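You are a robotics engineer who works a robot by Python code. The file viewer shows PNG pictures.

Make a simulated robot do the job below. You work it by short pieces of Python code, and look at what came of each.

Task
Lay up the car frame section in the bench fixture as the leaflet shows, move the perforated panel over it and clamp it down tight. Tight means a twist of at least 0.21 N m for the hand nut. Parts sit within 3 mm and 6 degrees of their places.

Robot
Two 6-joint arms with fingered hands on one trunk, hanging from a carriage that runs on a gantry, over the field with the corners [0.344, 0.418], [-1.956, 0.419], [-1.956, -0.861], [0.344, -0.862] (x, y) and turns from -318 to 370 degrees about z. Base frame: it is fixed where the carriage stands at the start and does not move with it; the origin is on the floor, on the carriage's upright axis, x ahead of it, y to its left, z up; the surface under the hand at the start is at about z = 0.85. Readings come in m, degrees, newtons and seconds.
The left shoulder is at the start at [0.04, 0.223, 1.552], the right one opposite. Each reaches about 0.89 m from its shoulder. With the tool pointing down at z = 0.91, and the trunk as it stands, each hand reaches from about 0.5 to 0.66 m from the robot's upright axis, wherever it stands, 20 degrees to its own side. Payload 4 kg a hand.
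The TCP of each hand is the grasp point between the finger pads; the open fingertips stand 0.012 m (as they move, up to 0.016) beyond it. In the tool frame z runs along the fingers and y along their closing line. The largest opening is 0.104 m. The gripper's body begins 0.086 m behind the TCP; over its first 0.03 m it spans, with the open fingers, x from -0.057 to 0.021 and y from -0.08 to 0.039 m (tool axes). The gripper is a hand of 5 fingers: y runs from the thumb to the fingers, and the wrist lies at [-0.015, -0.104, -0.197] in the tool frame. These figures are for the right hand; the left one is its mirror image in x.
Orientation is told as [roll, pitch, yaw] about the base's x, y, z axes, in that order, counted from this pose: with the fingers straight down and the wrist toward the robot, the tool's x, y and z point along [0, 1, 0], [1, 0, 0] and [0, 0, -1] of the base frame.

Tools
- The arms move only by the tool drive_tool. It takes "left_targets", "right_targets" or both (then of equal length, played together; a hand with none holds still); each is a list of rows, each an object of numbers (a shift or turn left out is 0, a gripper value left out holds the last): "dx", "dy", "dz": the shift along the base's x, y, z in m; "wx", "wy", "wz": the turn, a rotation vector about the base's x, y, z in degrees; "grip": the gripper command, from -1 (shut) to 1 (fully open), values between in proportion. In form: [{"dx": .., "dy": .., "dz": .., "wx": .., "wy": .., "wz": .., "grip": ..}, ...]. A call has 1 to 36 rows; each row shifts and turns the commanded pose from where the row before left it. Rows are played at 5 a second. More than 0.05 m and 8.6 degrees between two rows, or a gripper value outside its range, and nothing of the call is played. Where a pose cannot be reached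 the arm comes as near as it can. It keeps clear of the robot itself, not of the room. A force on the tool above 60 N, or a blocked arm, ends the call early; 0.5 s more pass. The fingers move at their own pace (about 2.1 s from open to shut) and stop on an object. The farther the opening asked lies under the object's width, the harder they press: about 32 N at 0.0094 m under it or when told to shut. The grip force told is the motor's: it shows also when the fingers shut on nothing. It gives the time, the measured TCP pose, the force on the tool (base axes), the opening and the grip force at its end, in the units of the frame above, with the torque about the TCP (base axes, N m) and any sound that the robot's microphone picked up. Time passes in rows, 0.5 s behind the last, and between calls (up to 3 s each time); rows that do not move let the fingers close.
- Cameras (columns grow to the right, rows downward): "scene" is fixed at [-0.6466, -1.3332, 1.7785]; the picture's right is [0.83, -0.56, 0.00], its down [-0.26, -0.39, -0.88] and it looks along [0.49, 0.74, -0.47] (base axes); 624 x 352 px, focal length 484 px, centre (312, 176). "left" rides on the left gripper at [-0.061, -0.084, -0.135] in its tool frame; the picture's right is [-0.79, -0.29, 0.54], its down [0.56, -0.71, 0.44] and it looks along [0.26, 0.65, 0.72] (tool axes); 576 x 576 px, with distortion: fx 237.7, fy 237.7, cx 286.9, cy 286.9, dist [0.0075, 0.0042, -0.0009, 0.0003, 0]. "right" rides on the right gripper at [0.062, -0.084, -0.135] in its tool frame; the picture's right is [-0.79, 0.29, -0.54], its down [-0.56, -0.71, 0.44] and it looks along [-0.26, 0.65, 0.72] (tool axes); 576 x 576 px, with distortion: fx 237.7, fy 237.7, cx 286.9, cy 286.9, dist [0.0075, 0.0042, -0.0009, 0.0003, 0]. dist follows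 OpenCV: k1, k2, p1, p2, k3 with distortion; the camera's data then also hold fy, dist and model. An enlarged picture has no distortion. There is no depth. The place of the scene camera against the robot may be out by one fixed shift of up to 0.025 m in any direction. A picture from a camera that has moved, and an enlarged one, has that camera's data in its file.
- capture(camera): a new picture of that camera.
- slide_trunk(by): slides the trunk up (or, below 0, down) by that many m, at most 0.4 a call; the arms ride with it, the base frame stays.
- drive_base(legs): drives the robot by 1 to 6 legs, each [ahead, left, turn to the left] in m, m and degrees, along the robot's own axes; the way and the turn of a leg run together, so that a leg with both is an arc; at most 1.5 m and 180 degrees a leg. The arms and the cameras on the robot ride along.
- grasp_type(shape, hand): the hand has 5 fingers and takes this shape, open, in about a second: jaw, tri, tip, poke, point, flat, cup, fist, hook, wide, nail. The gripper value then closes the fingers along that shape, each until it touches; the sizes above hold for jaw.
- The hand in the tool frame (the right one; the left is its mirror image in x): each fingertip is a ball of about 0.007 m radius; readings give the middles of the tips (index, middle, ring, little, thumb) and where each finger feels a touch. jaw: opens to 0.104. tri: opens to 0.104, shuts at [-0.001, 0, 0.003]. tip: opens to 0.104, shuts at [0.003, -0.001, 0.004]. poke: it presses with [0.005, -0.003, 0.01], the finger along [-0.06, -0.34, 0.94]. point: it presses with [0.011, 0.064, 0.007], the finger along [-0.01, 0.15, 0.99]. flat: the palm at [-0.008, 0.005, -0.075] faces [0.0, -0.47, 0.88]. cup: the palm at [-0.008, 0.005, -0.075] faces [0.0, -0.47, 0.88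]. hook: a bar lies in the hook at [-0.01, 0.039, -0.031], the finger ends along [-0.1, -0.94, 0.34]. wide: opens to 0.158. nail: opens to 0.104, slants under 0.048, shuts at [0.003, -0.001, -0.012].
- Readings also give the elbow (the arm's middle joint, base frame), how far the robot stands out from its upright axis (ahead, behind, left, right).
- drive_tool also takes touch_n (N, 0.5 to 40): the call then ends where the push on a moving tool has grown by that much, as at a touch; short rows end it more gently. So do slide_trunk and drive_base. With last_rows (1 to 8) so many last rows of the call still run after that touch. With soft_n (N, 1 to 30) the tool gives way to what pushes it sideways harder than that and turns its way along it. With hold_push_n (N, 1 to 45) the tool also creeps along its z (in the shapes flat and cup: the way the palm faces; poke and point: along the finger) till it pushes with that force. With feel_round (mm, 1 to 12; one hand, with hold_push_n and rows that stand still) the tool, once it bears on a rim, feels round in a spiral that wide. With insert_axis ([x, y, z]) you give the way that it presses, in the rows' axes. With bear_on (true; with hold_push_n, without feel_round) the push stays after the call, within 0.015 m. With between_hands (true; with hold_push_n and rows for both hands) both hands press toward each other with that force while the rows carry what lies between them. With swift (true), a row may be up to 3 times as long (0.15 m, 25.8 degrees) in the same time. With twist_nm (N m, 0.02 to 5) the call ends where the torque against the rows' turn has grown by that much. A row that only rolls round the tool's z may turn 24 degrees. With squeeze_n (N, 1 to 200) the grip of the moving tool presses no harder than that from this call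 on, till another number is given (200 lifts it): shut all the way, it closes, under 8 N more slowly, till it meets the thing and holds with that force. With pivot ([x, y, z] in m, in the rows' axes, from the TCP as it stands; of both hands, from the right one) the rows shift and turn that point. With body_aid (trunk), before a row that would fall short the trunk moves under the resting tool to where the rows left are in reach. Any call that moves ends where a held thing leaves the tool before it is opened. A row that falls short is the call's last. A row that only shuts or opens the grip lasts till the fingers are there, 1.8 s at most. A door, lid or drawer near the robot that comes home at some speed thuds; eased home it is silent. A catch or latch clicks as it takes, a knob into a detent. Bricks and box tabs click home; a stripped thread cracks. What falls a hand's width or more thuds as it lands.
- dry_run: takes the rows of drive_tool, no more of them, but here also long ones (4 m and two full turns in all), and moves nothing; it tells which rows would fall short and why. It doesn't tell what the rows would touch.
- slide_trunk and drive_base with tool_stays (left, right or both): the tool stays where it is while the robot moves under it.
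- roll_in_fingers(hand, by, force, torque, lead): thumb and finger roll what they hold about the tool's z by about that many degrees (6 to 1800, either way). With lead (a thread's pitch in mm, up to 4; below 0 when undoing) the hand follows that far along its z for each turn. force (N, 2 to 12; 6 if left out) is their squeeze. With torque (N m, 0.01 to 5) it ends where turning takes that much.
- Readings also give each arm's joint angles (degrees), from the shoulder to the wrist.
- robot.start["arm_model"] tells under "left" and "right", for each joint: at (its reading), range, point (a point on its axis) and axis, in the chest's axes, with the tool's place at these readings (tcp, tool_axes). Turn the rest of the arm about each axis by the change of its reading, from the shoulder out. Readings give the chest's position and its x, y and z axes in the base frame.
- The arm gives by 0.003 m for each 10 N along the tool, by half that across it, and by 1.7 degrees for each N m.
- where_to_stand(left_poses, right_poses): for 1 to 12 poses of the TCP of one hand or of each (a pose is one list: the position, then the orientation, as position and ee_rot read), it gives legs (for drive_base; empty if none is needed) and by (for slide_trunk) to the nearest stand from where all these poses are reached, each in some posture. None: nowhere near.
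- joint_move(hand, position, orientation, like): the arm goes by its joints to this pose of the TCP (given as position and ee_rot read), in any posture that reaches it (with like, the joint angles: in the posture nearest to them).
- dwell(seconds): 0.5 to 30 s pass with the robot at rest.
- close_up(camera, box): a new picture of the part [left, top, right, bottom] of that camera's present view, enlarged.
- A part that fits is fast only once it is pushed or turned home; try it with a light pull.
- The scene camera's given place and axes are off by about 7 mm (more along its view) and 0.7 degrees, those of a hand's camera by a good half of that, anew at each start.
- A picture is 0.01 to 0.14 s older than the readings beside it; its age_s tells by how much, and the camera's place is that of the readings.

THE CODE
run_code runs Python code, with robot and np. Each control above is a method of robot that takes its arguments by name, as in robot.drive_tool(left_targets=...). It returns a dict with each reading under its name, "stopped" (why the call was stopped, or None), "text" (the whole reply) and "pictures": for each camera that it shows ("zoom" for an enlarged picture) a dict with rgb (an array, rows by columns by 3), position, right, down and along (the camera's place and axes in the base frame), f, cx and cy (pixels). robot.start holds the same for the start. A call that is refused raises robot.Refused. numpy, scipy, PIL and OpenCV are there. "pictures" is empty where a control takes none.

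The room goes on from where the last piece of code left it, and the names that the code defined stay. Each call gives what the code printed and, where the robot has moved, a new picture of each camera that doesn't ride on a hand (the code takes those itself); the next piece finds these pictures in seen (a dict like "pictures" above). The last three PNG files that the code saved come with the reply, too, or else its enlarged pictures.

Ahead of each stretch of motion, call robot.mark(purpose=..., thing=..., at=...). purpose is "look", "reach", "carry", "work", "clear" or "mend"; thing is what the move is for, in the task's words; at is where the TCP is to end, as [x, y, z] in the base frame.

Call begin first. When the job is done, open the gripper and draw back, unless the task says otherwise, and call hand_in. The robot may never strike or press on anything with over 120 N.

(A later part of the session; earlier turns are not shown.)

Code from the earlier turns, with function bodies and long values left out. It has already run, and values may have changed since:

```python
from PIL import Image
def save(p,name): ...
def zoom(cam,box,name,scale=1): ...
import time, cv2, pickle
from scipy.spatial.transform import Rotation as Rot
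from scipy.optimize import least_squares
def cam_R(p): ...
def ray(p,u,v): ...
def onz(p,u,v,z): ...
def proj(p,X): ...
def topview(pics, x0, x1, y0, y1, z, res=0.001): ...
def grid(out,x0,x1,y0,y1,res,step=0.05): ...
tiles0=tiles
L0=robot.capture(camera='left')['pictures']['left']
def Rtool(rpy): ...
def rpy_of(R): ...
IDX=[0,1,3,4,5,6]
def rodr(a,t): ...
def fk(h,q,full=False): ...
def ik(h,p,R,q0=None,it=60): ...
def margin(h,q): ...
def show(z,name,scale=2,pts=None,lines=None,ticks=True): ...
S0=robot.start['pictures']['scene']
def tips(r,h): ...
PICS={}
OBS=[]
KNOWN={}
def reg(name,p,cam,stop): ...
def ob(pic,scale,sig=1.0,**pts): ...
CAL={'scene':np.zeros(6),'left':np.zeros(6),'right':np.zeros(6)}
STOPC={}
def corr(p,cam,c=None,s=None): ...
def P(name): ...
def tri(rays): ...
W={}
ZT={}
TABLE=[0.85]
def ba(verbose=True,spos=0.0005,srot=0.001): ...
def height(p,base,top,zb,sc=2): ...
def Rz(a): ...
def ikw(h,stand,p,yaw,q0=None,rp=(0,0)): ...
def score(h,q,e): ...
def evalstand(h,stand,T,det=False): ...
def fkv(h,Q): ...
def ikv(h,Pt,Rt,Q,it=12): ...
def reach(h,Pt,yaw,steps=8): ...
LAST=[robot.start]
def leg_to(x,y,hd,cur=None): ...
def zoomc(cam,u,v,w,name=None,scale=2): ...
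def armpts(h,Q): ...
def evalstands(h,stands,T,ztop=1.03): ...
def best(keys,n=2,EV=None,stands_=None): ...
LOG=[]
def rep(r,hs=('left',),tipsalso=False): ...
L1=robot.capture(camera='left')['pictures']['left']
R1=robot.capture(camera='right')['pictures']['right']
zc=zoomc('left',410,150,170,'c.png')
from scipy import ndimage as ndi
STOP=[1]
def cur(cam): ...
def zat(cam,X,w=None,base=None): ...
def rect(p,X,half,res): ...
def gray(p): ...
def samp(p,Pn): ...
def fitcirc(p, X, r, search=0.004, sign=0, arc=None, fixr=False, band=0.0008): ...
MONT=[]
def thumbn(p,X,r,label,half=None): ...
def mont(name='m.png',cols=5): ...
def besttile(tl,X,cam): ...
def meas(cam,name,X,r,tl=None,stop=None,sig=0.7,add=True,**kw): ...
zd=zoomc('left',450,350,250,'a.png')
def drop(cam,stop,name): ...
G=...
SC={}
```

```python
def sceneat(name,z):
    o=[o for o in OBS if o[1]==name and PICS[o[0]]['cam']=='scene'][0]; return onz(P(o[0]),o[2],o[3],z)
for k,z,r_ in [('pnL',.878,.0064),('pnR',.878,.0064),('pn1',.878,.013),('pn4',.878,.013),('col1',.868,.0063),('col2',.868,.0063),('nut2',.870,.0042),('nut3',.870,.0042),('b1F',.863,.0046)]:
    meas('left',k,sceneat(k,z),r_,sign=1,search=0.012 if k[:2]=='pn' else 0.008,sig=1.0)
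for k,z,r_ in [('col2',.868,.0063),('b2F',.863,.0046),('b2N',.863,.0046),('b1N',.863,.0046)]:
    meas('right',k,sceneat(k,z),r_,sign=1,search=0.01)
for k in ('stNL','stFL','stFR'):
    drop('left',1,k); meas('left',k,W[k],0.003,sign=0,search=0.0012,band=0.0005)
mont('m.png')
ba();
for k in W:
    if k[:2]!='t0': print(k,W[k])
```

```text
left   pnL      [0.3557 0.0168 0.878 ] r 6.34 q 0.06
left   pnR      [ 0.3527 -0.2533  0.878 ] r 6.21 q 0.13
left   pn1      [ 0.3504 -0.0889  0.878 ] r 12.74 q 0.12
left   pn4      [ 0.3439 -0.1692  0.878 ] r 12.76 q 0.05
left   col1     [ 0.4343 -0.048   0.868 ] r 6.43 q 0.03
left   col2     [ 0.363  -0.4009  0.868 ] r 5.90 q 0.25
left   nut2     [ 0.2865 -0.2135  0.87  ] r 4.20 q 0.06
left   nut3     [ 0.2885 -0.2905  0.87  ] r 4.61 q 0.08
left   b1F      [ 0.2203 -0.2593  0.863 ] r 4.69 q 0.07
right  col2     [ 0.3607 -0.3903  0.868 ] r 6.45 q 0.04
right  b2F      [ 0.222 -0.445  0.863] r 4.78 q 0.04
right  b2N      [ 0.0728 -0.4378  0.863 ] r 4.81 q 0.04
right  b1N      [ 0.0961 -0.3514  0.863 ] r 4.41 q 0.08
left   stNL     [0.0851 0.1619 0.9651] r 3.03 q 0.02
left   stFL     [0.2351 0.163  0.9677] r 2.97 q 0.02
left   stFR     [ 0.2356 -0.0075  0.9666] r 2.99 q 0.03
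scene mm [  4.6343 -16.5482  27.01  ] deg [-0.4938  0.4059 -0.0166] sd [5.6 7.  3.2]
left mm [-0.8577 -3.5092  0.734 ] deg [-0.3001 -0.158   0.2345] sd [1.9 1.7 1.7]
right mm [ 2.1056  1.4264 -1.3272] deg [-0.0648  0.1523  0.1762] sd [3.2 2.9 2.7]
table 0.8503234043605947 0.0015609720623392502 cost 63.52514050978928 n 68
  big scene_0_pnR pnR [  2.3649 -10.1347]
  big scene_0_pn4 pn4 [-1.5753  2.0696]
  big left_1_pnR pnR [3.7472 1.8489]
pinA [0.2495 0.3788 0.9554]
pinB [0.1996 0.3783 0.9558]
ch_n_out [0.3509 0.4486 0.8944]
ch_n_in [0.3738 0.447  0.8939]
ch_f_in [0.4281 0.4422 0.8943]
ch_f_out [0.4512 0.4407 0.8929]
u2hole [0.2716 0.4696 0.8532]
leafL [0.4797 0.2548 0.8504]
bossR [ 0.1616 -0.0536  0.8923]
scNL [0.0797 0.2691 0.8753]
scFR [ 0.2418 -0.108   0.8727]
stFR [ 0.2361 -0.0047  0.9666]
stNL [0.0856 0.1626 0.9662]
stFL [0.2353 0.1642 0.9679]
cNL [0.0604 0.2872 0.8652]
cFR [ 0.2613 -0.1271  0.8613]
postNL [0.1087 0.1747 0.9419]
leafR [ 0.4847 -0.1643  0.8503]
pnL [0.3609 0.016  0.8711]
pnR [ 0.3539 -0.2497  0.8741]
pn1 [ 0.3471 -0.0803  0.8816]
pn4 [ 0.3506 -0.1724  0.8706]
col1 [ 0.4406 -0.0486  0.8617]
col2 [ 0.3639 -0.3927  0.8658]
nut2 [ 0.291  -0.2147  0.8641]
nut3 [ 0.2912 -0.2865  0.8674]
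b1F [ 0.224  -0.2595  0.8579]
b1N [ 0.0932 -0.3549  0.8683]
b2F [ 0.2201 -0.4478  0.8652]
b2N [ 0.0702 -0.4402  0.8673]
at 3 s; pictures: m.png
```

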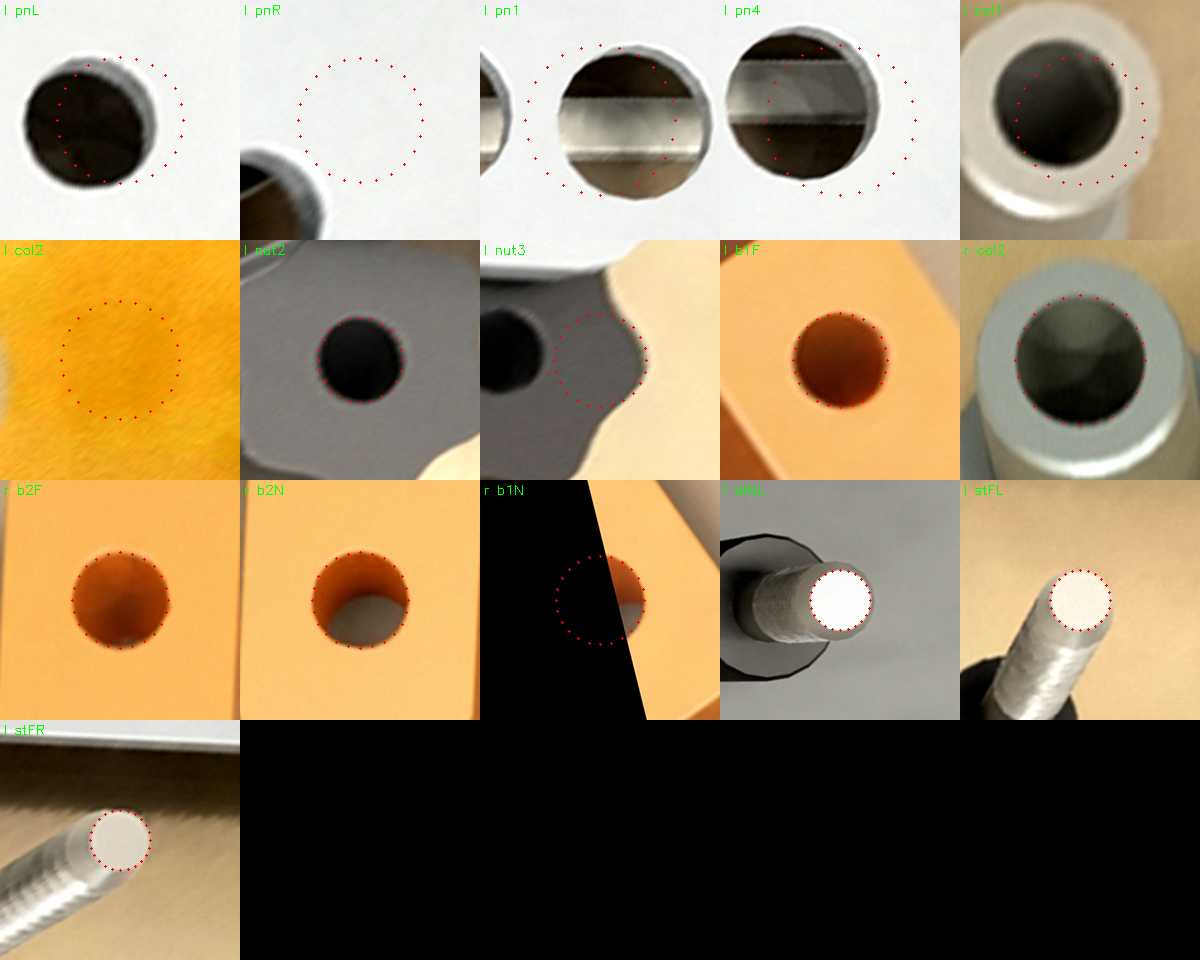

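```python
for k in ['pnL','pnR','pn1','pn4','col1','col2','nut3']: drop('left',1,k)
drop('right',1,'b1N')
SAME=[['stNL','stFL','stFR','stNR'],['scNL','scFL','scFR','scNR'],['bossL','bossR'],['b1F','b1N','b2F','b2N'],['pnL','pnR','pn1','pn4'],['col1','col2'],['nut1','nut2','nut3'],['pinA','pinB'],['cNL','cFR','cNR'],['ch_n_out','ch_n_in','ch_f_in','ch_f_out']]
import inspect
def ba(verbose=True,spos=0.0005,srot=0.001):
    cnt={}
    for o in OBS: cnt.setdefault(o[1],set()).add((PICS[o[0]]['cam'],PICS[o[0]]['stop'] if PICS[o[0]]['cam']!='scene' else 0))
    names=[n for n in cnt if len(cnt[n])>=2 or n in KNOWN or n in ZT]
    grp={n:g for g in SAME for n in g}
    single=[n for n in cnt if n not in names and n in grp and any(m in names for m in grp[n])]
    obs=[o for o in OBS if o[1] in names+single]
    stops=sorted({(PICS[o[0]]['cam'],PICS[o[0]]['stop']) for o in obs if PICS[o[0]]['cam']!='scene'},key=str)
    X0={}
    for n in names+single:
        oo=[o for o in obs if o[1]==n]
        if n in KNOWN: X0[n]=KNOWN[n][0]
        elif len(cnt[n])>=2: X0[n]=tri([ray(P(o[0]),o[2],o[3]) for o in oo])
        elif n in ZT: X0[n]=onz(P(oo[0][0]),oo[0][2],oo[0][3],TABLE[0]+ZT[n])
        else: X0[n]=onz(P(oo[0][0]),oo[0][2],oo[0][3],np.mean([X0[m][2] for m in grp[n] if m in names]))
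    names=names+single
    ni={n:i for i,n in enumerate(names)}; cams=['scene','left','right']
    key=lambda pn:(PICS[pn]['cam'],PICS[pn]['stop'])
    # per observation: unit-less image coords and nominal camera
    xy=[];Rn=[];Pn=[];ci=[];si=[];pi=[];sg=[]
    for o in obs:
        p=PICS[o[0]]['p']; U,_,Vt=np.linalg.svd(cam_R(p)); R=U@Vt
        q=dict(p); q['right'],q['down'],q['along']=np.eye(3); d=ray(q,o[2],o[3])[1]
        xy.append(d[:2]/d[2]);Rn.append(R);Pn.append(p['position']);ci.append(cams.index(PICS[o[0]]['cam']));si.append(stops.index(key(o[0])) if ci[-1] else -1);pi.append(ni[o[1]]);sg.append(o[4]/p['f'])
    xy,Rn,Pn,ci,si,pi,sg=map(np.array,(xy,Rn,Pn,ci,si,pi,sg))
    x0=np.r_[np.concatenate([CAL[c] for c in cams]),TABLE[0],np.zeros(6*len(stops)),np.ravel([X0[n] for n in names])]
    n0=19+6*len(stops)
    kn=[n for n in names if n in KNOWN]; zt=[n for n in names if n in ZT]
    pairs=[(ni[a],ni[b]) for g in SAME for a,b in zip([m for m in g if m in ni][:-1],[m for m in g if m in ni][1:])]
    def rep_(x):
        X=x[n0:].reshape(-1,3); C=x[:18].reshape(3,6); S=np.r_[x[19:n0].reshape(-1,6),np.zeros((1,6))]
        pos=Pn+np.einsum('nji,nj->ni',Rn,C[ci,:3])+S[si,:3]
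        R=Rot.from_rotvec(C[:,3:]).as_matrix().transpose(0,2,1)[ci]@Rn@Rot.from_rotvec(S[:,3:]).as_matrix().transpose(0,2,1)[si]
        c=np.einsum('nij,nj->ni',R,X[pi]-pos); return (c[:,:2]/c[:,2:]-xy)/sg[:,None]
    def res(x):
        X=x[n0:].reshape(-1,3); e=rep_(x).ravel(); e=np.sign(e)*np.sqrt(8*(np.sqrt(1+e*e/4)-1)); r=[e,x[0:3]/0.017,x[3:6]/0.012]
        for k in (6,12): r+=[x[k:k+3]/0.004,x[k+3:k+6]/0.007]
        r.append([(x[18]-0.85)/0.02]); r.append((x[19:n0].reshape(-1,6)/np.array([spos]*3+[srot]*3)).ravel())
        for n in kn: r.append((X[ni[n]]-KNOWN[n][0])/KNOWN[n][1])
        r.append([(X[ni[n],2]-x[18]-ZT[n])/0.0003 for n in zt]); r.append([(X[a,2]-X[b,2])/0.0001 for a,b in pairs])
        return np.concatenate(r)
    sol=least_squares(res,x0,x_scale=0.001,max_nfev=40); x=sol.x
    for i,c in enumerate(cams): CAL[c]=x[6*i:6*i+6].copy()
    TABLE[0]=x[18]
    for k,s in enumerate(stops): STOPC[s]=x[19+6*k:25+6*k].copy()
    sd=np.sqrt(np.diag(np.linalg.inv(sol.jac.T@sol.jac)))
    for n in names: W[n]=x[n0:].reshape(-1,3)[ni[n]].copy(); WS[n]=sd[n0:].reshape(-1,3)[ni[n]]
    if verbose:
        for i,c in enumerate(cams): print(c,'mm',(CAL[c][:3]*1e3).round(2),'deg',np.degrees(CAL[c][3:]).round(3),'sd',(sd[6*i:6*i+3]*1e3).round(1))
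        print('table %.4f +- %.4f cost %.1f n %d'%(TABLE[0],sd[18],sol.cost,len(obs)))
        for o,e in zip(obs,rep_(x)):
            if np.abs(e).max()>2.5: print('  big',o[0],o[1],e)
WS={}
def pw(*ks):
    for k in ks or [k for k in W if k[:2]!='t0']:
        if k in W: print('%-8s'%k,W[k],(WS.get(k,np.zeros(3))*1e3).round(1))
ba(False)
for k,z,r_ in [('pnL',.870,.0064),('pnR',.870,.0064),('pn1',.870,.013),('pn4',.870,.013),('col1',.863,.0063),('col2',.863,.0063),('nut3',.866,.0042)]:
    meas('left',k,sceneat(k,z),r_,sign=1,search=0.007,sig=1.0)
mont('m.png'); ba(); pw()
```

```text
left   pnL      [0.3615 0.0139 0.87  ] r 6.67 q 0.07
left   pnR      [ 0.3495 -0.2557  0.87  ] r 6.64 q 0.08
left   pn1      [ 0.3577 -0.0685  0.87  ] r 13.35 q 0.08
left   pn4      [ 0.3532 -0.1734  0.87  ] r 13.30 q 0.10
left   col1     [ 0.4409 -0.0507  0.863 ] r 6.44 q 0.07
left   col2     [ 0.3656 -0.3911  0.863 ] r 6.44 q 0.08
left   nut3     [ 0.292  -0.2884  0.866 ] r 4.27 q 0.08
scene mm [ 2.98 -8.14 27.59] deg [-0.25   0.475 -0.187] sd [5.2 4.1 2.9]
left mm [-2.   -0.33  1.14] deg [ 0.318  0.28  -0.022] sd [1.7 1.5 1.6]
right mm [-1.41 -0.47 -0.01] deg [-0.343  0.146  0.343] sd [2.6 2.6 2.6]
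table 0.8537 +- 0.0014 cost 8.9 n 73
pinA     [0.2495 0.3783 0.9552] [1.2 1.7 1.2]
pinB     [0.1998 0.3781 0.9552] [1.3 1.6 1.2]
ch_n_out [0.3505 0.4463 0.8958] [1.3 1.9 1.3]
ch_n_in  [0.3731 0.4443 0.8958] [1.4 1.9 1.3]
ch_f_in  [0.4273 0.4397 0.8958] [1.4 1.9 1.3]
ch_f_out [0.4495 0.4372 0.8958] [1.5 2.  1.3]
u2hole   [0.2716 0.4696 0.8532] [0. 0. 0.]
leafL    [0.4782 0.2523 0.8537] [1.6 1.8 1.4]
bossR    [ 0.16   -0.0572  0.8932] [1.6 1.3 1.3]
scNL     [0.0796 0.2676 0.8746] [1.4 1.5 1.2]
scFR     [ 0.24   -0.112   0.8746] [1.7 1.3 1.2]
stFR     [ 0.2354 -0.0078  0.9669] [1.6 1.5 1.3]
stNL     [0.0849 0.1625 0.9669] [1.4 1.5 1.3]
stFL     [0.2351 0.1627 0.9669] [1.5 1.5 1.3]
cNL      [0.0604 0.2858 0.8638] [1.4 1.6 1.4]
cFR      [ 0.2593 -0.1311  0.8638] [1.8 1.6 1.4]
postNL   [0.1081 0.1737 0.9409] [1.4 1.5 1.8]
leafR    [ 0.482  -0.1688  0.8537] [1.9 1.7 1.4]
pnL      [0.3604 0.0146 0.8712] [1.5 1.5 1.2]
pnR      [ 0.3488 -0.2549  0.8711] [1.9 1.3 1.2]
pn1      [ 0.3568 -0.0678  0.8711] [1.6 1.4 1.2]
pn4      [ 0.3524 -0.1726  0.8711] [1.7 1.4 1.2]
col1     [ 0.4403 -0.0505  0.8634] [1.6 1.5 1.2]
col2     [ 0.3656 -0.3917  0.8634] [2.1 1.3 1.2]
nut2     [ 0.2885 -0.2195  0.8672] [1.8 1.3 1.2]
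nut3     [ 0.2915 -0.2876  0.8672] [1.9 1.3 1.2]
b1F      [ 0.2212 -0.2648  0.8612] [1.9 1.3 1.3]
b1N      [ 0.0979 -0.35    0.8612] [2.1 1.4 1.3]
b2F      [ 0.223  -0.4459  0.8612] [2.2 1.2 1.3]
b2N      [ 0.0737 -0.4372  0.8612] [2.2 1.3 1.3]
bossL    [0.1596 0.2128 0.8932] [1.4 1.5 1.3]
scFL     [0.2393 0.2678 0.8746] [1.4 1.6 1.2]
scNR     [ 0.0803 -0.1126  0.8746] [1.8 1.6 1.2]
nut1     [ 0.1112 -0.2095  0.8672] [1.9 1.6 1.2]
stNR     [ 0.0854 -0.0071  0.9669] [2.3 2.9 1.3]
cNR      [ 0.0614 -0.1338  0.8638] [2.3 2.6 1.4]
at 3 s; pictures: m.png
```

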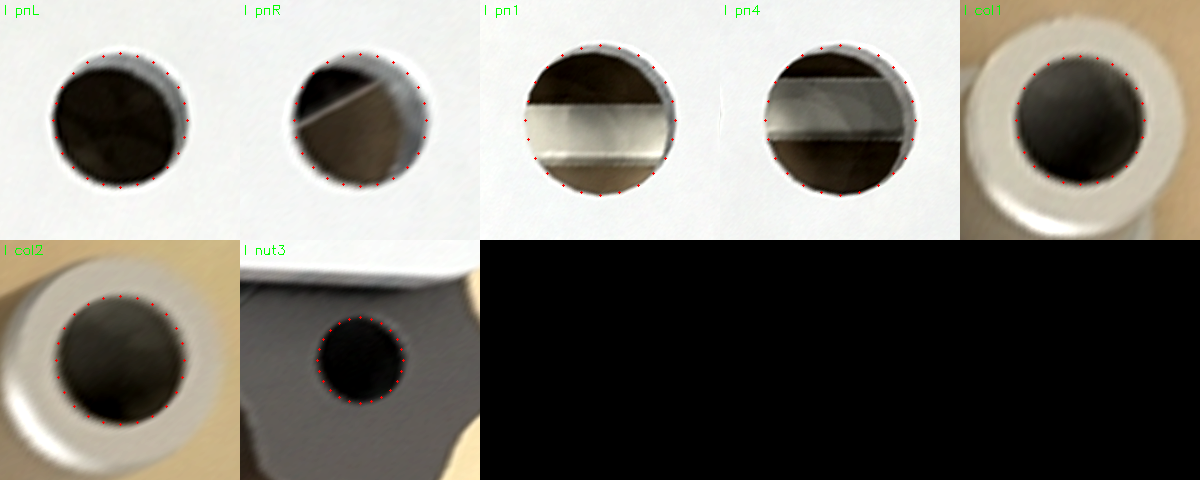

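```python
ZT.clear(); ZT['b1F']=0.010; W.pop('u2hole',None); ba(False)
zt=zoomc('scene',248,95,104); p=corr(zt,'scene')
r=LAST[0]; Rt=Rtool(r['left_ee_rot']); p0=np.array(r['left_position'])
lines=[p0+np.array([[0.04,y,z] for y in (-0.05,0.05)])@Rt.T for z in (-0.02,-0.03,-0.04)]
show(p,'a.png',2,pts=tips(r,'left'),lines=lines)
# side rectification of pin A from the scene picture
def siderect(p,X,z0,z1,half,res=0.0002):
    d=np.asarray(X[:2])-np.asarray(p['position'][:2]); d/=np.linalg.norm(d); s=np.array([d[1],-d[0],0])
    zs=np.arange(z1,z0,-res); us=np.arange(-half,half+1e-9,res); ZZ,UU=np.meshgrid(zs,us,indexing='ij')
    Pn=np.array([X[0],X[1],0])+UU[...,None]*s+ZZ[...,None]*np.array([0,0,1.]); uv=proj(p,Pn.reshape(-1,3)).astype(np.float32)
    im=cv2.remap(np.asarray(p['rgb']).astype(np.uint8),uv[:,0].reshape(ZZ.shape),uv[:,1].reshape(ZZ.shape),cv2.INTER_CUBIC)
    for z in np.arange(np.ceil(z0/0.005)*0.005,z1,0.005):
        rr=int(round((z1-z)/res)); cv2.line(im,(0,rr),(8,rr),(255,255,0),1)
        if round(z*1000)%10==0: cv2.putText(im,'%.3f'%z,(10,rr+4),0,0.35,(255,255,0),1)
        for u in (-0.01,0,0.01): cv2.circle(im,(int(round((u+half)/res)),rr),1,(255,0,0),-1)
    return im
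p=P('z1')
Image.fromarray(np.hstack([siderect(p,W['pinA'],0.84,0.97,0.025),siderect(p,W['pinB'],0.84,0.97,0.025),siderect(P('z2'),W['stNR'],0.84,0.97,0.025),siderect(P('z2'),W['bossR'],0.84,0.97,0.025)])).save('b.png')
pw('pinA','pinB','bossL','bossR')
```

```text
pinA     [0.2495 0.3783 0.9552] [1.2 1.7 1.2]
pinB     [0.1998 0.3781 0.9552] [1.3 1.6 1.2]
bossL    [0.1596 0.2128 0.8932] [1.4 1.5 1.3]
bossR    [ 0.16   -0.0572  0.8932] [1.6 1.3 1.3]
at 3 s; pictures: a.png, b.png
```

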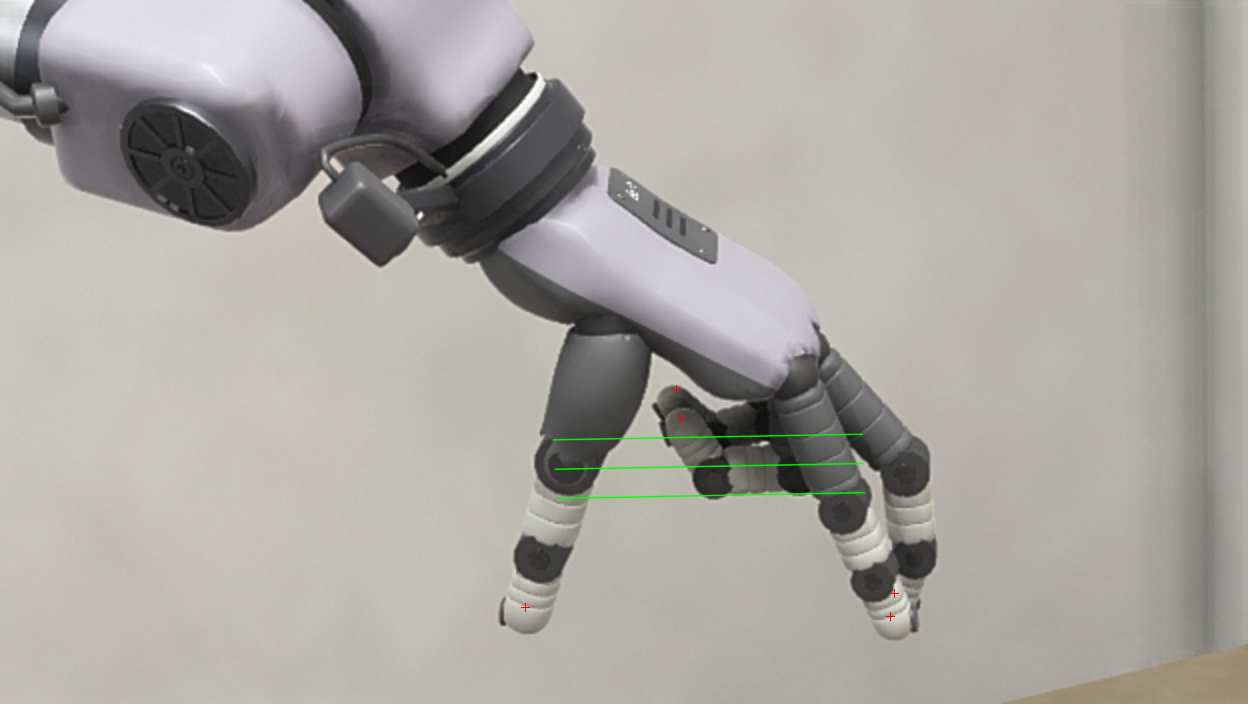

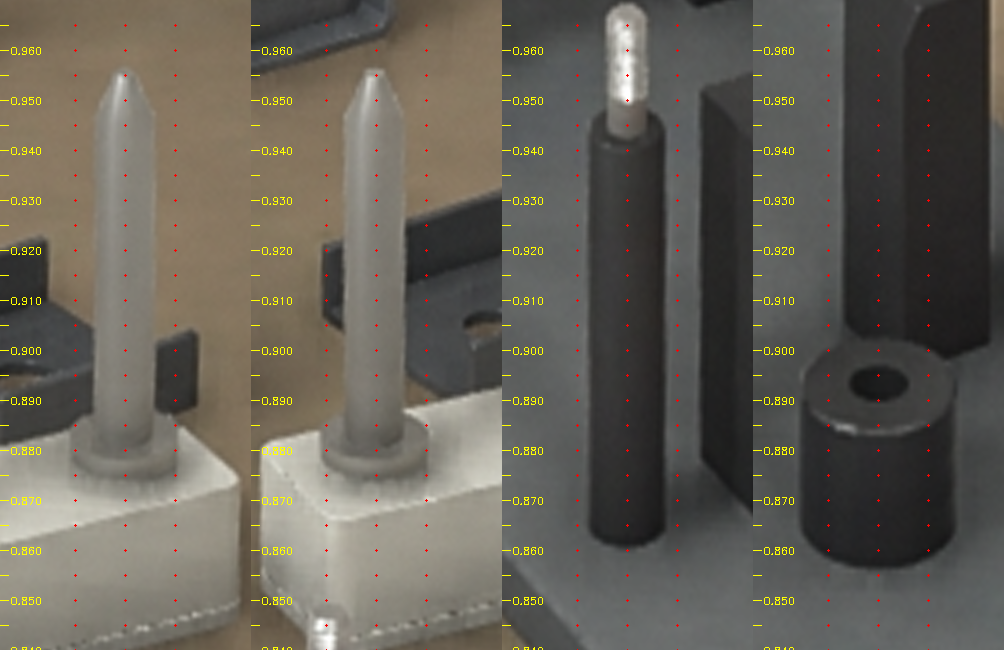

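```python
CMD={}
def sync(h,r=None):
    r=r or LAST[0]; CMD[h]=[np.array(r[h+'_position'],float),Rtool(r[h+'_ee_rot'])]
CMD['left']=[np.array([0.1784,0.2650,1.1007]),Rtool([0,0,-30.12])]; sync('right')
def asR(o): return Rtool([0,0,o]) if np.isscalar(o) else (np.asarray(o,float) if np.shape(o)==(3,3) else Rtool(o))
def gv(gap): return float(np.clip(gap/0.052-1,-1,1))
def plan(h,wps,step=0.042,rstep=7.5,n=None,blend=0.03,ease=True):
    # wps: list of (pos, orientation or None); returns poses per row
    ps=[CMD[h][0]]; Rs=[CMD[h][1]]
    for p,o in wps: ps.append(np.asarray(p,float)); Rs.append(None if o is None else asR(o))
    if Rs[-1] is None: Rs[-1]=[R for R in Rs if R is not None][-1]
    L=np.r_[0,np.cumsum([max(np.linalg.norm(b-a),1e-6) for a,b in zip(ps[:-1],ps[1:])])]
    ki=[i for i,R in enumerate(Rs) if R is not None]
    s=np.unique(np.r_[np.linspace(0,L[-1],600),L]); ps=np.array(ps)
    Pp=np.c_[[np.interp(s,L,ps[:,k]) for k in range(3)]].T
    for i in range(1,len(ps)-1):   # round the corners
        b=min(blend,(L[i]-L[i-1])/2,(L[i+1]-L[i])/2); m=np.abs(s-L[i])<b
        if b>1e-5:
            A=np.array([np.interp(L[i]-b,L,ps[:,k]) for k in range(3)]);B=np.array([np.interp(L[i]+b,L,ps[:,k]) for k in range(3)]); t=((s[m]-L[i]+b)/(2*b))[:,None]
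            Pp[m]=(1-t)**2*A+2*t*(1-t)*ps[i]+t*t*B
    from scipy.spatial.transform import Slerp
    sl=Slerp(L[ki],Rot.from_matrix([Rs[i] for i in ki])); RR=sl(np.clip(s,0,L[-1]))
    c=np.r_[0,np.cumsum(np.maximum(np.linalg.norm(np.diff(Pp,axis=0),axis=1)/step,np.degrees((RR[1:]*RR[:-1].inv()).magnitude())/rstep))]
    tot=c[-1]; n=n or max(1,int(np.ceil(tot+(1.2 if ease and tot>1 else 0))))
    w=np.ones(n)
    if ease and n>=3: w[0]=0.55; w[-1]=0.35
    u=np.cumsum(w)/w.sum()*tot; ss=np.interp(u,c,s); ss[-1]=L[-1]
    return [(np.array([np.interp(x,s,Pp[:,k]) for k in range(3)]),sl(min(x,L[-1])).as_matrix()) for x in ss]
def torows(h,poses,grip=None):
    p,R=CMD[h]; rows=[]
    for i,(q,S) in enumerate(poses):
        d=q-p; w=np.degrees(Rot.from_matrix(S@R.T).as_rotvec()); p,R=q,S
        row=dict(dx=float(d[0]),dy=float(d[1]),dz=float(d[2]),wx=float(w[0]),wy=float(w[1]),wz=float(w[2]))
        if grip is not None:
            g=grip[i] if isinstance(grip,(list,np.ndarray)) else grip
            if g is not None: row['grip']=float(g)
        rows.append(row)
    return rows
def stand():
    r=LAST[0]; a=r['chest axes']; c=r['chest position']; return (c[0],c[1],r['robot x, y, heading'][2],c[2])
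def simpath(h,poses,st=None,q0=None,verbose=True):
    bx,by,hd,cz=st or stand(); Rb=Rz(hd); o=np.array([bx,by,cz])
    q=np.array(LAST[0][h+'_joint angles'])[IDX] if q0 is None else q0; worst=[999,999,0,-9,0]
    for p,R in poses:
        Q,e,sv=ikv(h,(Rb.T@(p-o))[None],(Rb.T@R)[None],q[None],10); dq=np.abs(Q[0]-q).max(); q=Q[0]
        pp,RR,Pn,A,fe=armpts(h,Q); Wp=Pn[0]@Rb.T+o; fw=Rb@fe[0]+o
        worst=[min(worst[0],margin(h,q)),min(worst[1],sv[0]*1e3),max(worst[2],e[0]*1e3),max(worst[3],Wp[2,1]+0.085,Wp[4,1]+0.06,fw[1]+0.05),max(worst[4],dq)]
    if verbose: print('sim %s: margin %.1f sv %.0f err %.1f ymax %.3f dq %.0f'%(h,*worst),'q',q.round(0))
    return q,Wp,fw
def go(h,wps,grip=None,other=None,hold=0,dry=False,tipsalso=False,popt={},**kw):
    poses=plan(h,wps,**popt); args={}
    if other:
        oh,ow,og=other; n=max(len(poses),len(plan(oh,ow))); poses=plan(h,wps,**{**popt,'n':n}); op=plan(oh,ow,n=n); op+= [op[-1]]*hold
        args[oh+'_targets']=torows(oh,op,og)
    poses+=[poses[-1]]*hold
    args[h+'_targets']=torows(h,poses,grip)
    if dry:
        simpath(h,poses)
        if other: simpath(oh,op)
        print(len(poses),'rows;',robot.dry_run(**args)['text'][:600]); return
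    r=robot.drive_tool(**args,**kw); rep(r,(h,),tipsalso); STOP[0]+=1
    CMD[h]=[poses[-1][0].copy(),poses[-1][1]]
    if other: CMD[oh]=[op[-1][0].copy(),op[-1][1]]
    if r['stopped'] or any(k in kw for k in('hold_push_n','soft_n')): sync(h)
    else: print('  meas-cmd mm',((np.array(r[h+'_position'])-CMD[h][0])*1e3).round(1))
    return r
bx,by,hd,cz=stand(); Sx=corr(S0,'scene')
for pc,yw in [((0.35,-0.5,-0.6),-10),((0.3,-0.45,-0.62),0),((0.4,-0.55,-0.58),-20),((0.25,-0.5,-0.62),-20)]:
    pw_=Rz(hd)@np.array(pc)+[bx,by,cz]; poses=plan('right',[(pw_,hd+yw)]); q,Wp,fw=simpath('right',poses)
    print(pw_,'px elbow,wrist,tcp',proj(Sx,[Wp[2],Wp[4],pw_]).round(0).tolist())
```

```text
sim right: margin 44.3 sv 84 err 0.0 ymax -0.165 dq 6 q [-22.  34.  90.  23. -32.  17.]
[-0.284  -0.5168  0.9519] px elbow,wrist,tcp [[52.0, 180.0], [187.0, 246.0], [242.0, 314.0]]
sim right: margin 36.6 sv 79 err 0.0 ymax -0.131 dq 7 q [-29.  31.  95.  26. -28.   5.]
[-0.3021 -0.4484  0.9319] px elbow,wrist,tcp [[35.0, 175.0], [168.0, 246.0], [223.0, 306.0]]
sim right: margin 46.4 sv 89 err 0.0 ymax -0.197 dq 6 q [-12.  36.  82.  22. -37.  24.]
[-0.266  -0.5852  0.9719] px elbow,wrist,tcp [[76.0, 182.0], [209.0, 246.0], [262.0, 322.0]]
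sim right: margin 29.0 sv 62 err 0.0 ymax -0.125 dq 7 q [-37.  33.  91.  -1. -22.  49.]
[-0.3704 -0.4665  0.9319] px elbow,wrist,tcp [[15.0, 168.0], [144.0, 250.0], [199.0, 322.0]]
at 3 s; pictures: none, as the robot has not moved
```

```python
wp=[([0.2495,0.3783,1.02],-45),([0.2495,0.3783,0.985],None)]
go('left',wp,grip=gv(0.034),other=('right',[([-0.27,-0.56,0.975],-45)],None),dry=True)
robot.mark(purpose='reach',thing='locating pin',at=[0.2495,0.3783,0.985])
r=go('left',wp,grip=gv(0.034),other=('right',[([-0.27,-0.56,0.975],-45)],None),tipsalso=True)
p=cur('left'); show(p,'a.png',2,pts=np.r_[[W['pinA'],W['pinB']],tips(r,'left')])
```

```text
sim left: margin 22.8 sv 55 err 0.0 ymax 0.638 dq 16 q [-19.  50.  86.  70. -34. -30.]
sim right: margin 46.4 sv 89 err 0.0 ymax -0.191 dq 6 q [-16.  37.  87.  24. -36.  21.]
8 rows; every row is in reach
left fingertips at the last pose, as now bent (base frame): [[0.283, 0.33, 0.982], [0.299, 0.344, 0.981], [0.263, 0.403, 1.036], [0.272, 0.416, 1.041], [0.208, 0.421, 0.983]]
right fingertips at the last pose, as now bent (base frame): [[-0.22, -0.593, 0.973], [-0.234, -0.608, 0.972], [-0.249, -0.623, 0.976], [-0.269, -0.637, 0.994], [-0.311, -0.518, 0.974]]
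t 6.1 stopped: None | base [-0.3347, 0.0911, -30.2] chest z 1.5519
  left [0.2502, 0.3797, 0.9848] [-0.1, 0.1, -44.9] F [0.6, -0.3, -0.2] T [0.02, -0.01, 0.04] gap 0.0333 grip 0.2
   tips [[-0.0078, 0.0236, 0.0047], [0.0102, 0.0244, 0.0047], [0.026, -0.0069, -0.0549], [0.0418, -0.0102, -0.0619], [0.0003, -0.0252, 0.0031]] q [-19.1, 49.8, 0.0, 86.3, 70.0, -34.5, -30.2]
  extra {"left joints allow a turn about the tool's z of": [90.0, -210.0], "right joints allow a turn about the tool's z of": [160.0, -100.0]}
  meas-cmd mm [ 0.7  1.4 -0.2]
at 6 s; pictures: scene, a.png
```

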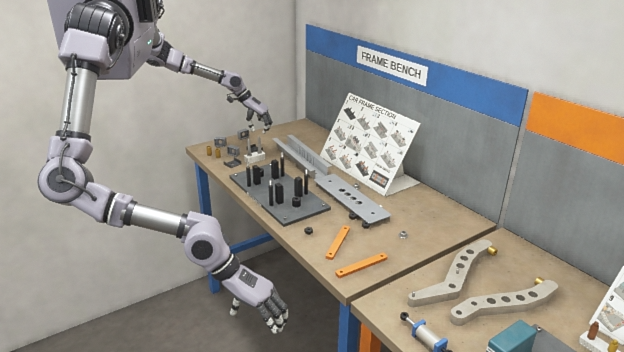

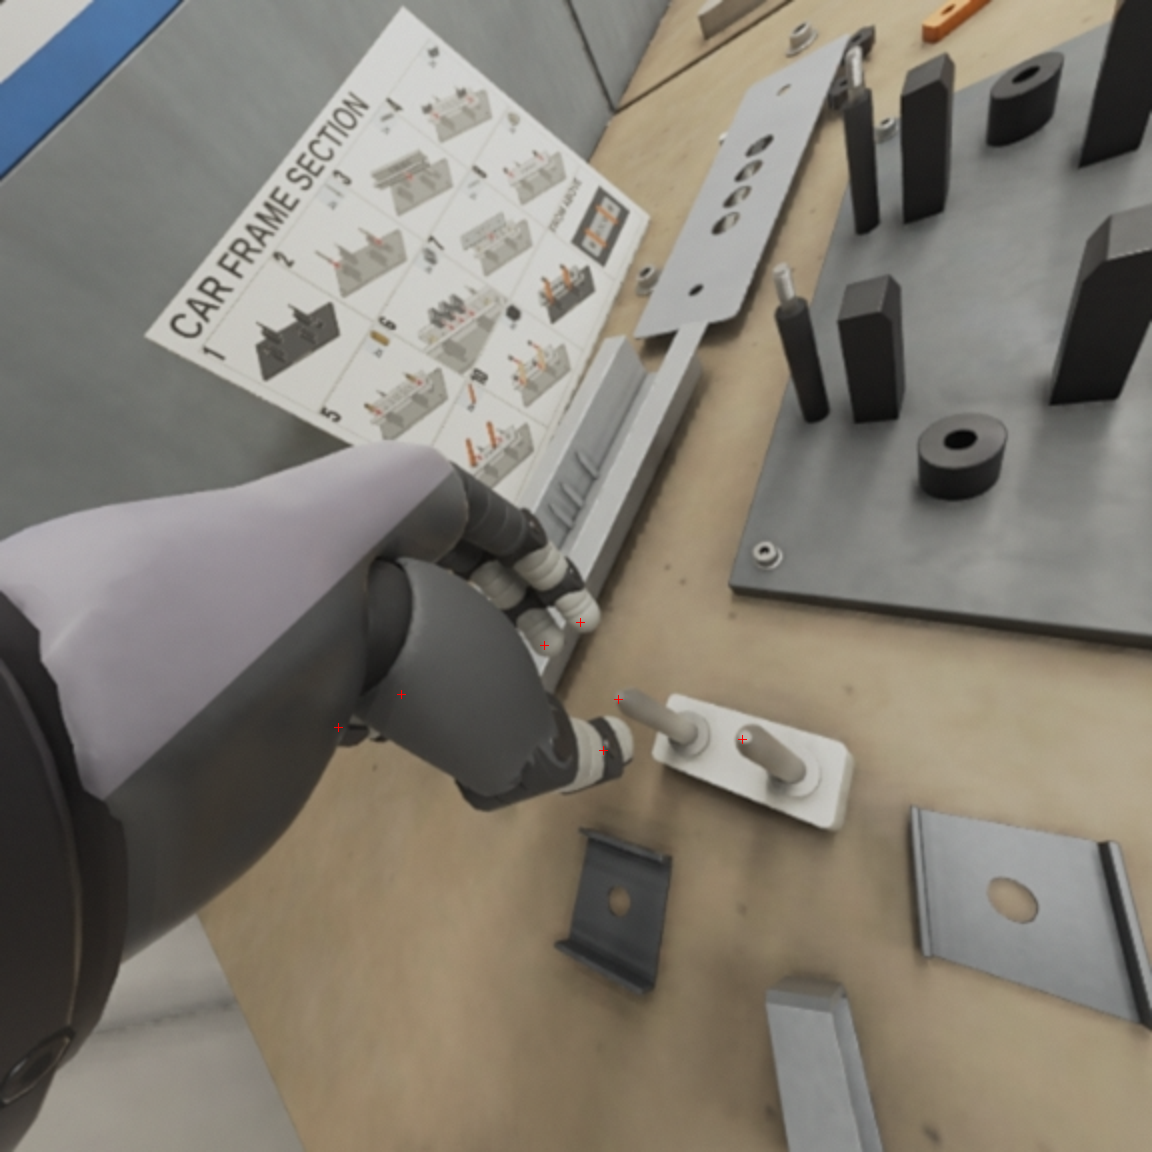

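```python
s=STOP[0]
for k,r_,sg in [('bossL',.0061,1),('bossR',.0061,1),('scFL',.003,1),('pnL',.0066,1),('pn1',.0133,1)]:
    meas('left',k,W[k],r_,sign=sg,search=0.004)
meas('left','stFL',W['stFL'],0.003,sign=0,search=0.002,band=0.0005)
mont('m.png')
zp=reg('zp2',zoomc('left',335,350,150),'left',s); show(P('zp2'),'a.png',2,pts=np.r_[[W['pinA'],W['pinB']],tips(LAST[0],'left')])
zs=reg('zs2',zoomc('scene',255,135,104),'scene',0); show(P('zs2'),'b.png',2,pts=np.r_[[W['pinA'],W['pinB']],tips(LAST[0],'left')])
```

```text
left   bossL    [0.1588 0.2113 0.8932] r 6.14 q 0.00
left   bossR    [ 0.1592 -0.0603  0.8932] r 6.13 q 0.04
left   scFL     [0.2388 0.2669 0.8746] r 2.91 q 0.03
left   pnL      [0.3601 0.0133 0.8712] r 6.68 q 0.11
left   pn1      [ 0.3566 -0.0694  0.8711] r 13.38 q 0.13
left   stFL     [0.2334 0.1641 0.9669] r 2.86 q 0.07
at 6 s; pictures: m.png, a.png, b.png
```

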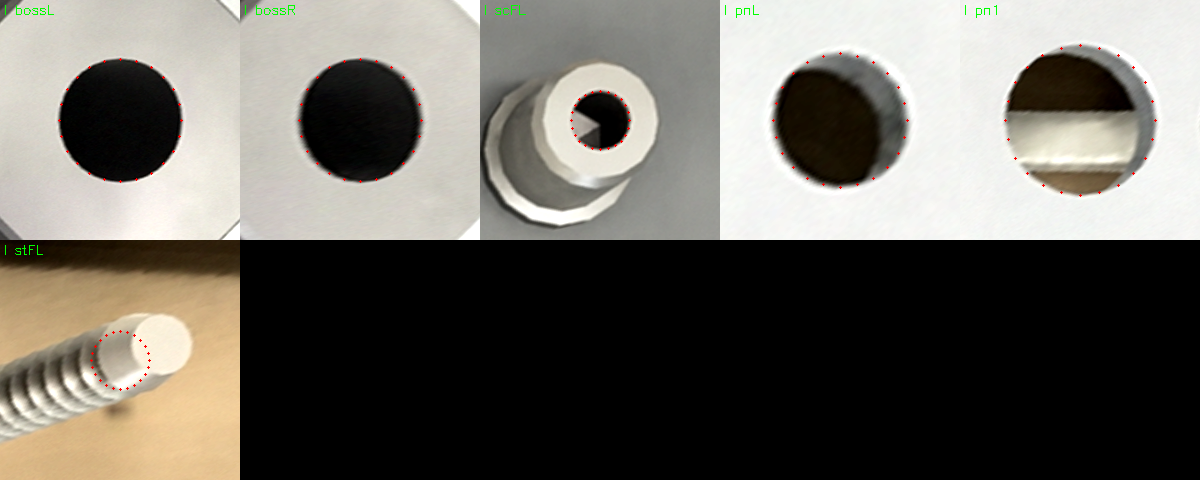

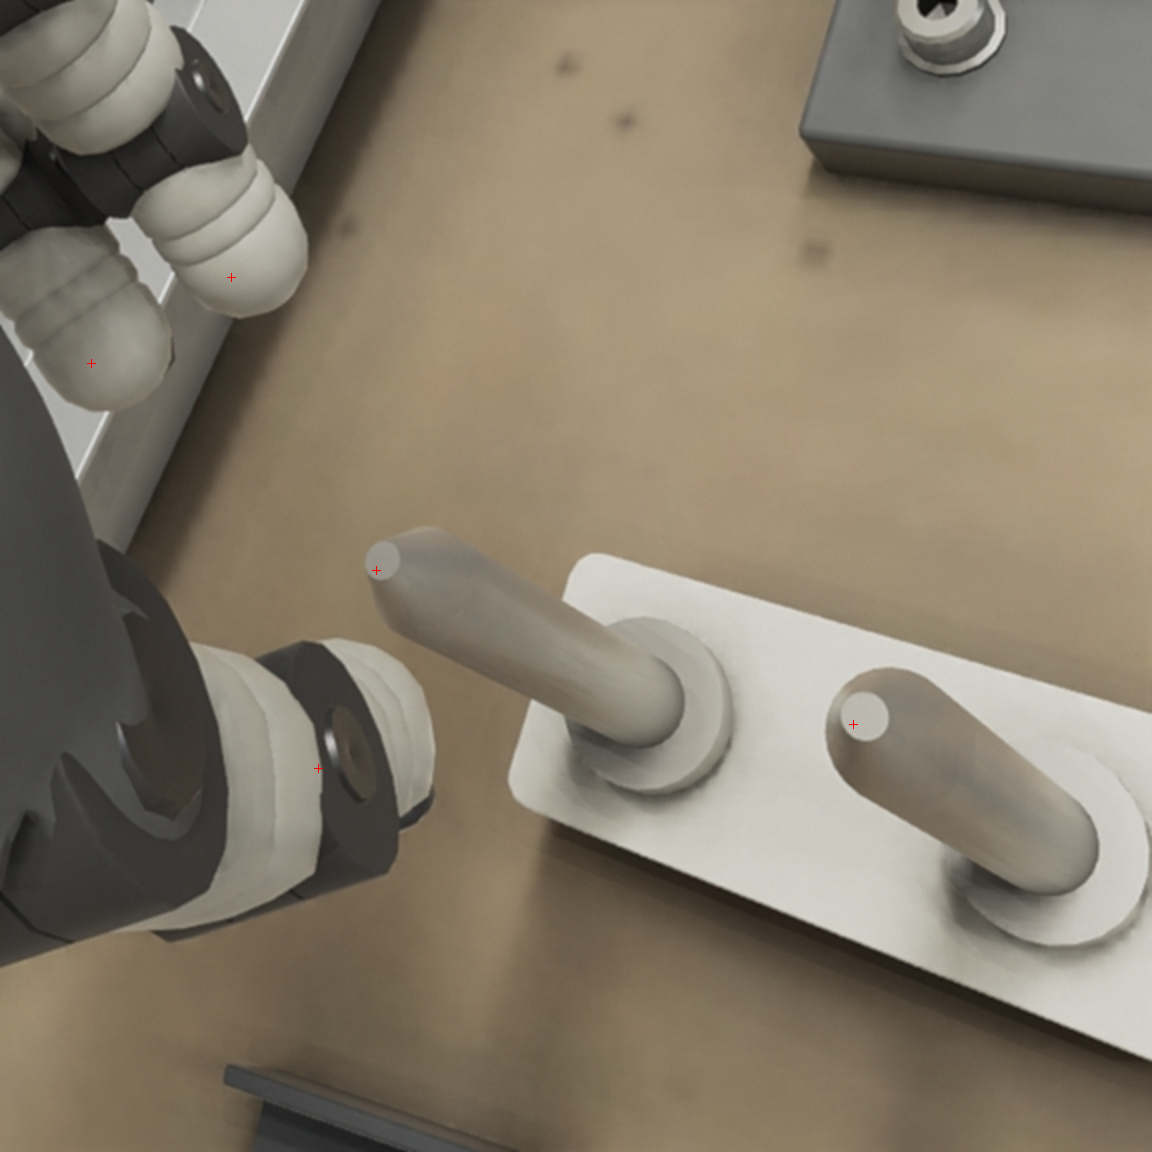

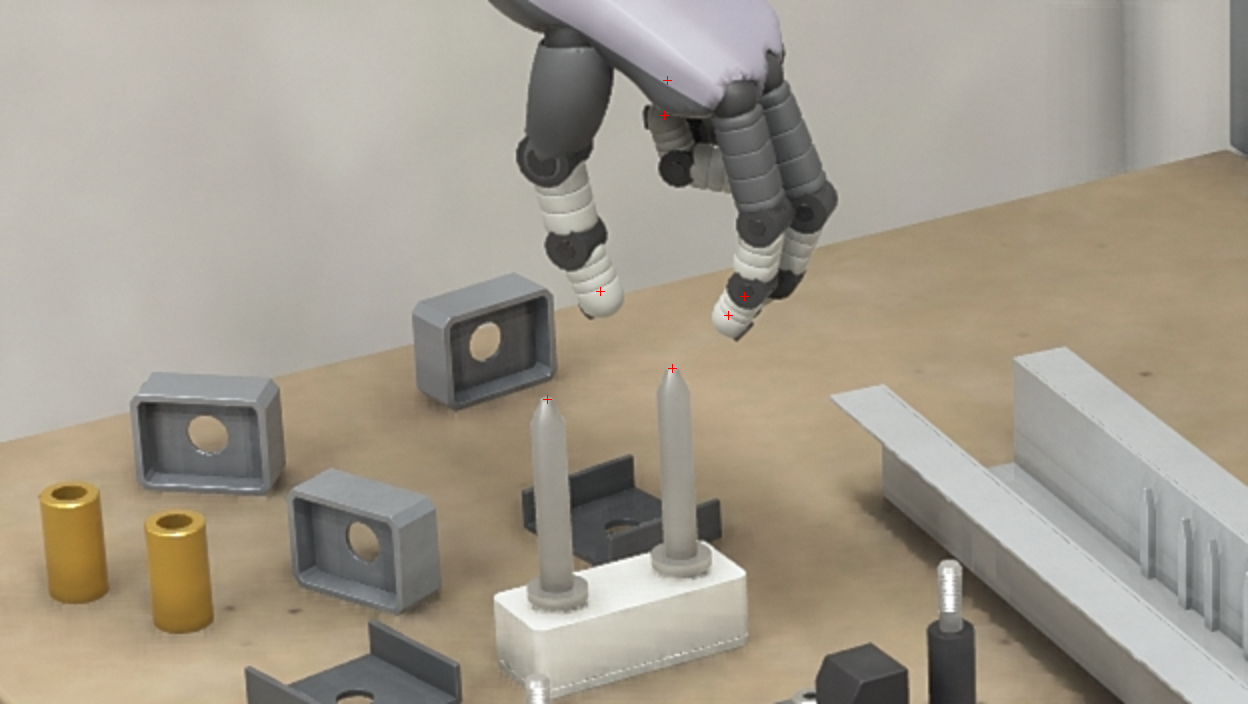

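```python
drop('left',s,'stFL'); meas('left','stFL',W['stFL']+[0,-0.0027,0],0.003,sign=0,search=0.001,band=0.0005); MONT.clear()
ob('zp2',2,0.5,pinA=(382,561),pinB=(864,716))
reg('zp2t',zp,'left','t2')
tp=tips(LAST[0],'left')
for i in (0,1,4): KNOWN['t2l%d'%i]=(tp[i],0.0004); KNOWN['t2s%d'%i]=(tp[i],0.0007)
ob('zp2t',2,2.0,t2l0=(241,250),t2l1=(107,346))
ob('zs2',2,1.0,t2s4=(601,295),t2s0=(730,318))
reg('zt',zt,'scene',0); tp1=tips(LOG[1],'left')
for i in (0,4): KNOWN['t1s%d'%i]=(tp1[i],0.0007)
ob('zt',2,1.0,t1s4=(527,609),t1s0=(892,620))
ba(); pw('pinA','pinB','bossL','bossR','stNL','stFL','stFR','stNR','scFL','scNL'); print(STOPC[('left',s)]*1e3)
print(CMD['left'][0],LAST[0]['left_position'],PICS['zp2']['p']['position'], np.array(LAST[0]['left_position'])+Rtool(LAST[0]['left_ee_rot'])@[-0.061,-0.084,-0.135])
```

```text
left   stFL     [0.235  0.16   0.9669] r 3.00 q 0.02
scene mm [  3.02 -11.62  26.14] deg [-0.343  0.449 -0.101] sd [3.9 3.2 1.9]
left mm [-2.79  1.42  1.28] deg [0.315 0.234 0.   ] sd [0.6 0.7 0.9]
right mm [-2.46 -1.   -0.66] deg [-0.437  0.12   0.386] sd [2.5 2.3 2.3]
table 0.8508 +- 0.0008 cost 15.6 n 87
pinA     [0.2492 0.3796 0.9555] [0.6 0.6 0.7]
pinB     [0.1995 0.3795 0.9555] [0.6 0.7 0.7]
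bossL    [0.1596 0.2145 0.8932] [0.7 0.6 0.7]
bossR    [ 0.16   -0.0553  0.8932] [0.9 0.7 0.7]
stNL     [0.0849 0.1644 0.9674] [0.7 0.7 0.7]
stFL     [0.2348 0.1646 0.9674] [0.7 0.7 0.7]
stFR     [ 0.2351 -0.0054  0.9674] [0.8 0.7 0.7]
stNR     [ 0.0852 -0.0058  0.9674] [1.8 2.5 0.7]
scFL     [0.2394 0.2696 0.8744] [0.7 0.6 0.6]
scNL     [0.0796 0.2694 0.8744] [0.7 0.7 0.7]
[ 0.0473  0.3117 -0.4957  0.4475 -0.4773 -0.1065]
[0.2495 0.3783 0.985 ] [0.2502, 0.3797, 0.9848] [0.1461 0.3934 1.1221] [0.148  0.3958 1.1201]
at 6 s; pictures: 123_zoom.png
```

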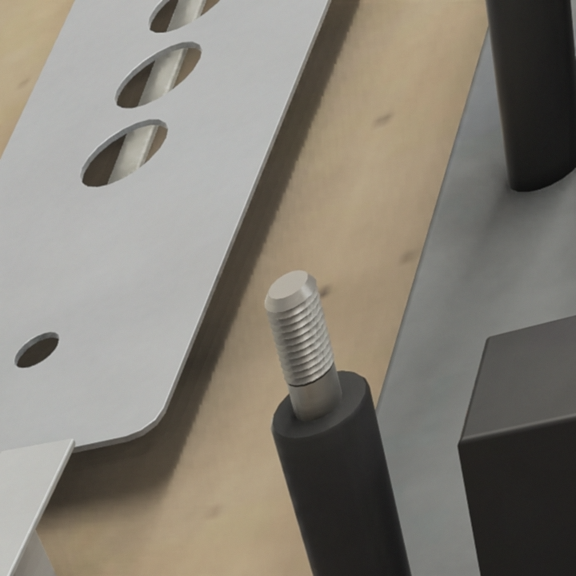

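```python
for h,pp,rr in [('left',L0,robot.start),('left',L1,LOG[1]),('left',zp,LAST[0]),('right',R1,LOG[1])]:
    Rt=Rtool(rr[h+'_ee_rot']); t=np.array(rr[h+'_position']); c=corr(pp,h)
    print(h,'given',Rt.T@(pp['position']-t),(cam_R(pp)@Rt).round(3).tolist()); print('     fit  ',Rt.T@(c['position']-t),(cam_R(c)@Rt).round(3).tolist())
```

```text
left given [-0.0615 -0.0842 -0.1351] [[-0.788, -0.288, 0.544], [0.558, -0.707, 0.434], [0.26, 0.646, 0.718]]
     fit   [-0.0582 -0.0836 -0.1351] [[-0.789, -0.29, 0.541], [0.559, -0.703, 0.438], [0.253, 0.649, 0.718]]
left given [-0.0613 -0.0841 -0.1353] [[-0.788, -0.289, 0.543], [0.558, -0.706, 0.435], [0.258, 0.646, 0.718]]
     fit   [-0.0579 -0.0835 -0.1353] [[-0.79, -0.292, 0.54], [0.56, -0.703, 0.439], [0.252, 0.649, 0.718]]
left given [-0.064  -0.0836 -0.137 ] [[-0.791, -0.288, 0.54], [0.556, -0.707, 0.437], [0.257, 0.646, 0.719]]
     fit   [-0.0607 -0.083  -0.137 ] [[-0.792, -0.29, 0.537], [0.557, -0.704, 0.441], [0.25, 0.648, 0.719]]
right given [ 0.0617 -0.0837 -0.1359] [[-0.788, 0.288, -0.543], [-0.558, -0.706, 0.436], [-0.258, 0.647, 0.718]]
     fit   [ 0.0644 -0.0842 -0.1355] [[-0.792, 0.282, -0.542], [-0.551, -0.713, 0.434], [-0.264, 0.642, 0.72]]
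at 6 s; pictures: none, as the robot has not moved
```

```python
r=robot.capture(camera='left'); print(r.keys()); print(r['text'])
print(r['pictures']['left']['position'], zp['position'])
def fkw(h,r):
    q=np.array(r[h+'_joint angles'])[IDX]; p,R=fk(h,q); Rc=np.array(r['chest axes']).T if False else Rz(r['robot x, y, heading'][2])
    return Rc@p+np.array(r['chest position']),Rc@R
for rr in (robot.start,LOG[1],LAST[0]):
    for h in ('left','right'):
        p,R=fkw(h,rr); print(h,p,np.array(rr[h+'_position'])-p,R.T@(np.array(rr[h+'_position'])-p),rpy_of(R))
```

```text
dict_keys(['stopped', 'text', 'taken', 'pictures'])
taken
[0.1461 0.3934 1.1221] [0.1461 0.3934 1.1221]
left [0.3564 0.4073 1.0994] [-0.0003  0.0004  0.0009] [ 0.0004 -0.0003 -0.0009] [-0.0406  0.0467 -0.2268]
right [ 0.5902 -0.426   1.1167] [ 0.0014  0.0013 -0.0003] [0.0013 0.0014 0.0003] [ 0.0089 -0.054  -0.1647]
left [0.1781 0.2655 1.1001] [ 0.0001 -0.0005  0.0007] [-0.0004  0.0003 -0.0007] [  0.0492   0.0052 -30.241 ]
right [-0.0363 -0.5732  1.1172] [ 0.0005 -0.0009 -0.0005] [-0.0005  0.0009  0.0005] [  0.0089  -0.054  -30.1647]
left [0.2491 0.3775 0.9849] [ 0.0011  0.0022 -0.0001] [ 0.0023 -0.0008  0.0001] [ -0.2126   0.0783 -44.9056]
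right [-0.2694 -0.5622  0.9754] [ 0.0021 -0.0002 -0.0005] [0.0013 0.0016 0.0005] [ -0.1176  -0.0729 -44.9253]
at 6 s; pictures: none, as the robot has not moved
```

```python
r=robot.dwell(seconds=0.5); rep(r,('left',),True)
pp=robot.capture(camera='left')['pictures']['left']
Rt=Rtool(r['left_ee_rot']); print(pp['position'],Rt.T@(pp['position']-np.array(r['left_position'])),(cam_R(pp)@Rt).round(3).tolist())
```

```text
t 6.6 stopped: None | base [-0.3347, 0.0911, -30.2] chest z 1.5519
  left [0.2501, 0.3798, 0.9848] [-0.1, 0.1, -44.9] F [-0.3, 0.0, -0.7] T [-0.01, 0.0, 0.0] gap 0.0333 grip 0.0
   tips [[-0.0078, 0.0236, 0.0047], [0.0102, 0.0244, 0.0047], [0.026, -0.0069, -0.0549], [0.0418, -0.0102, -0.0619], [0.0003, -0.0252, 0.0031]] q [-19.1, 49.9, 0.0, 86.3, 70.0, -34.5, -30.2]
  extra {'left_mean force': [0.13, 0.13, -0.16], 'right_mean force': [-0.23, 0.21, -0.1]}
[0.146  0.3935 1.1221] [-0.064  -0.0836 -0.137 ] [[-0.791, -0.288, 0.54], [0.556, -0.708, 0.437], [0.256, 0.645, 0.72]]
at 7 s; pictures: scene
```

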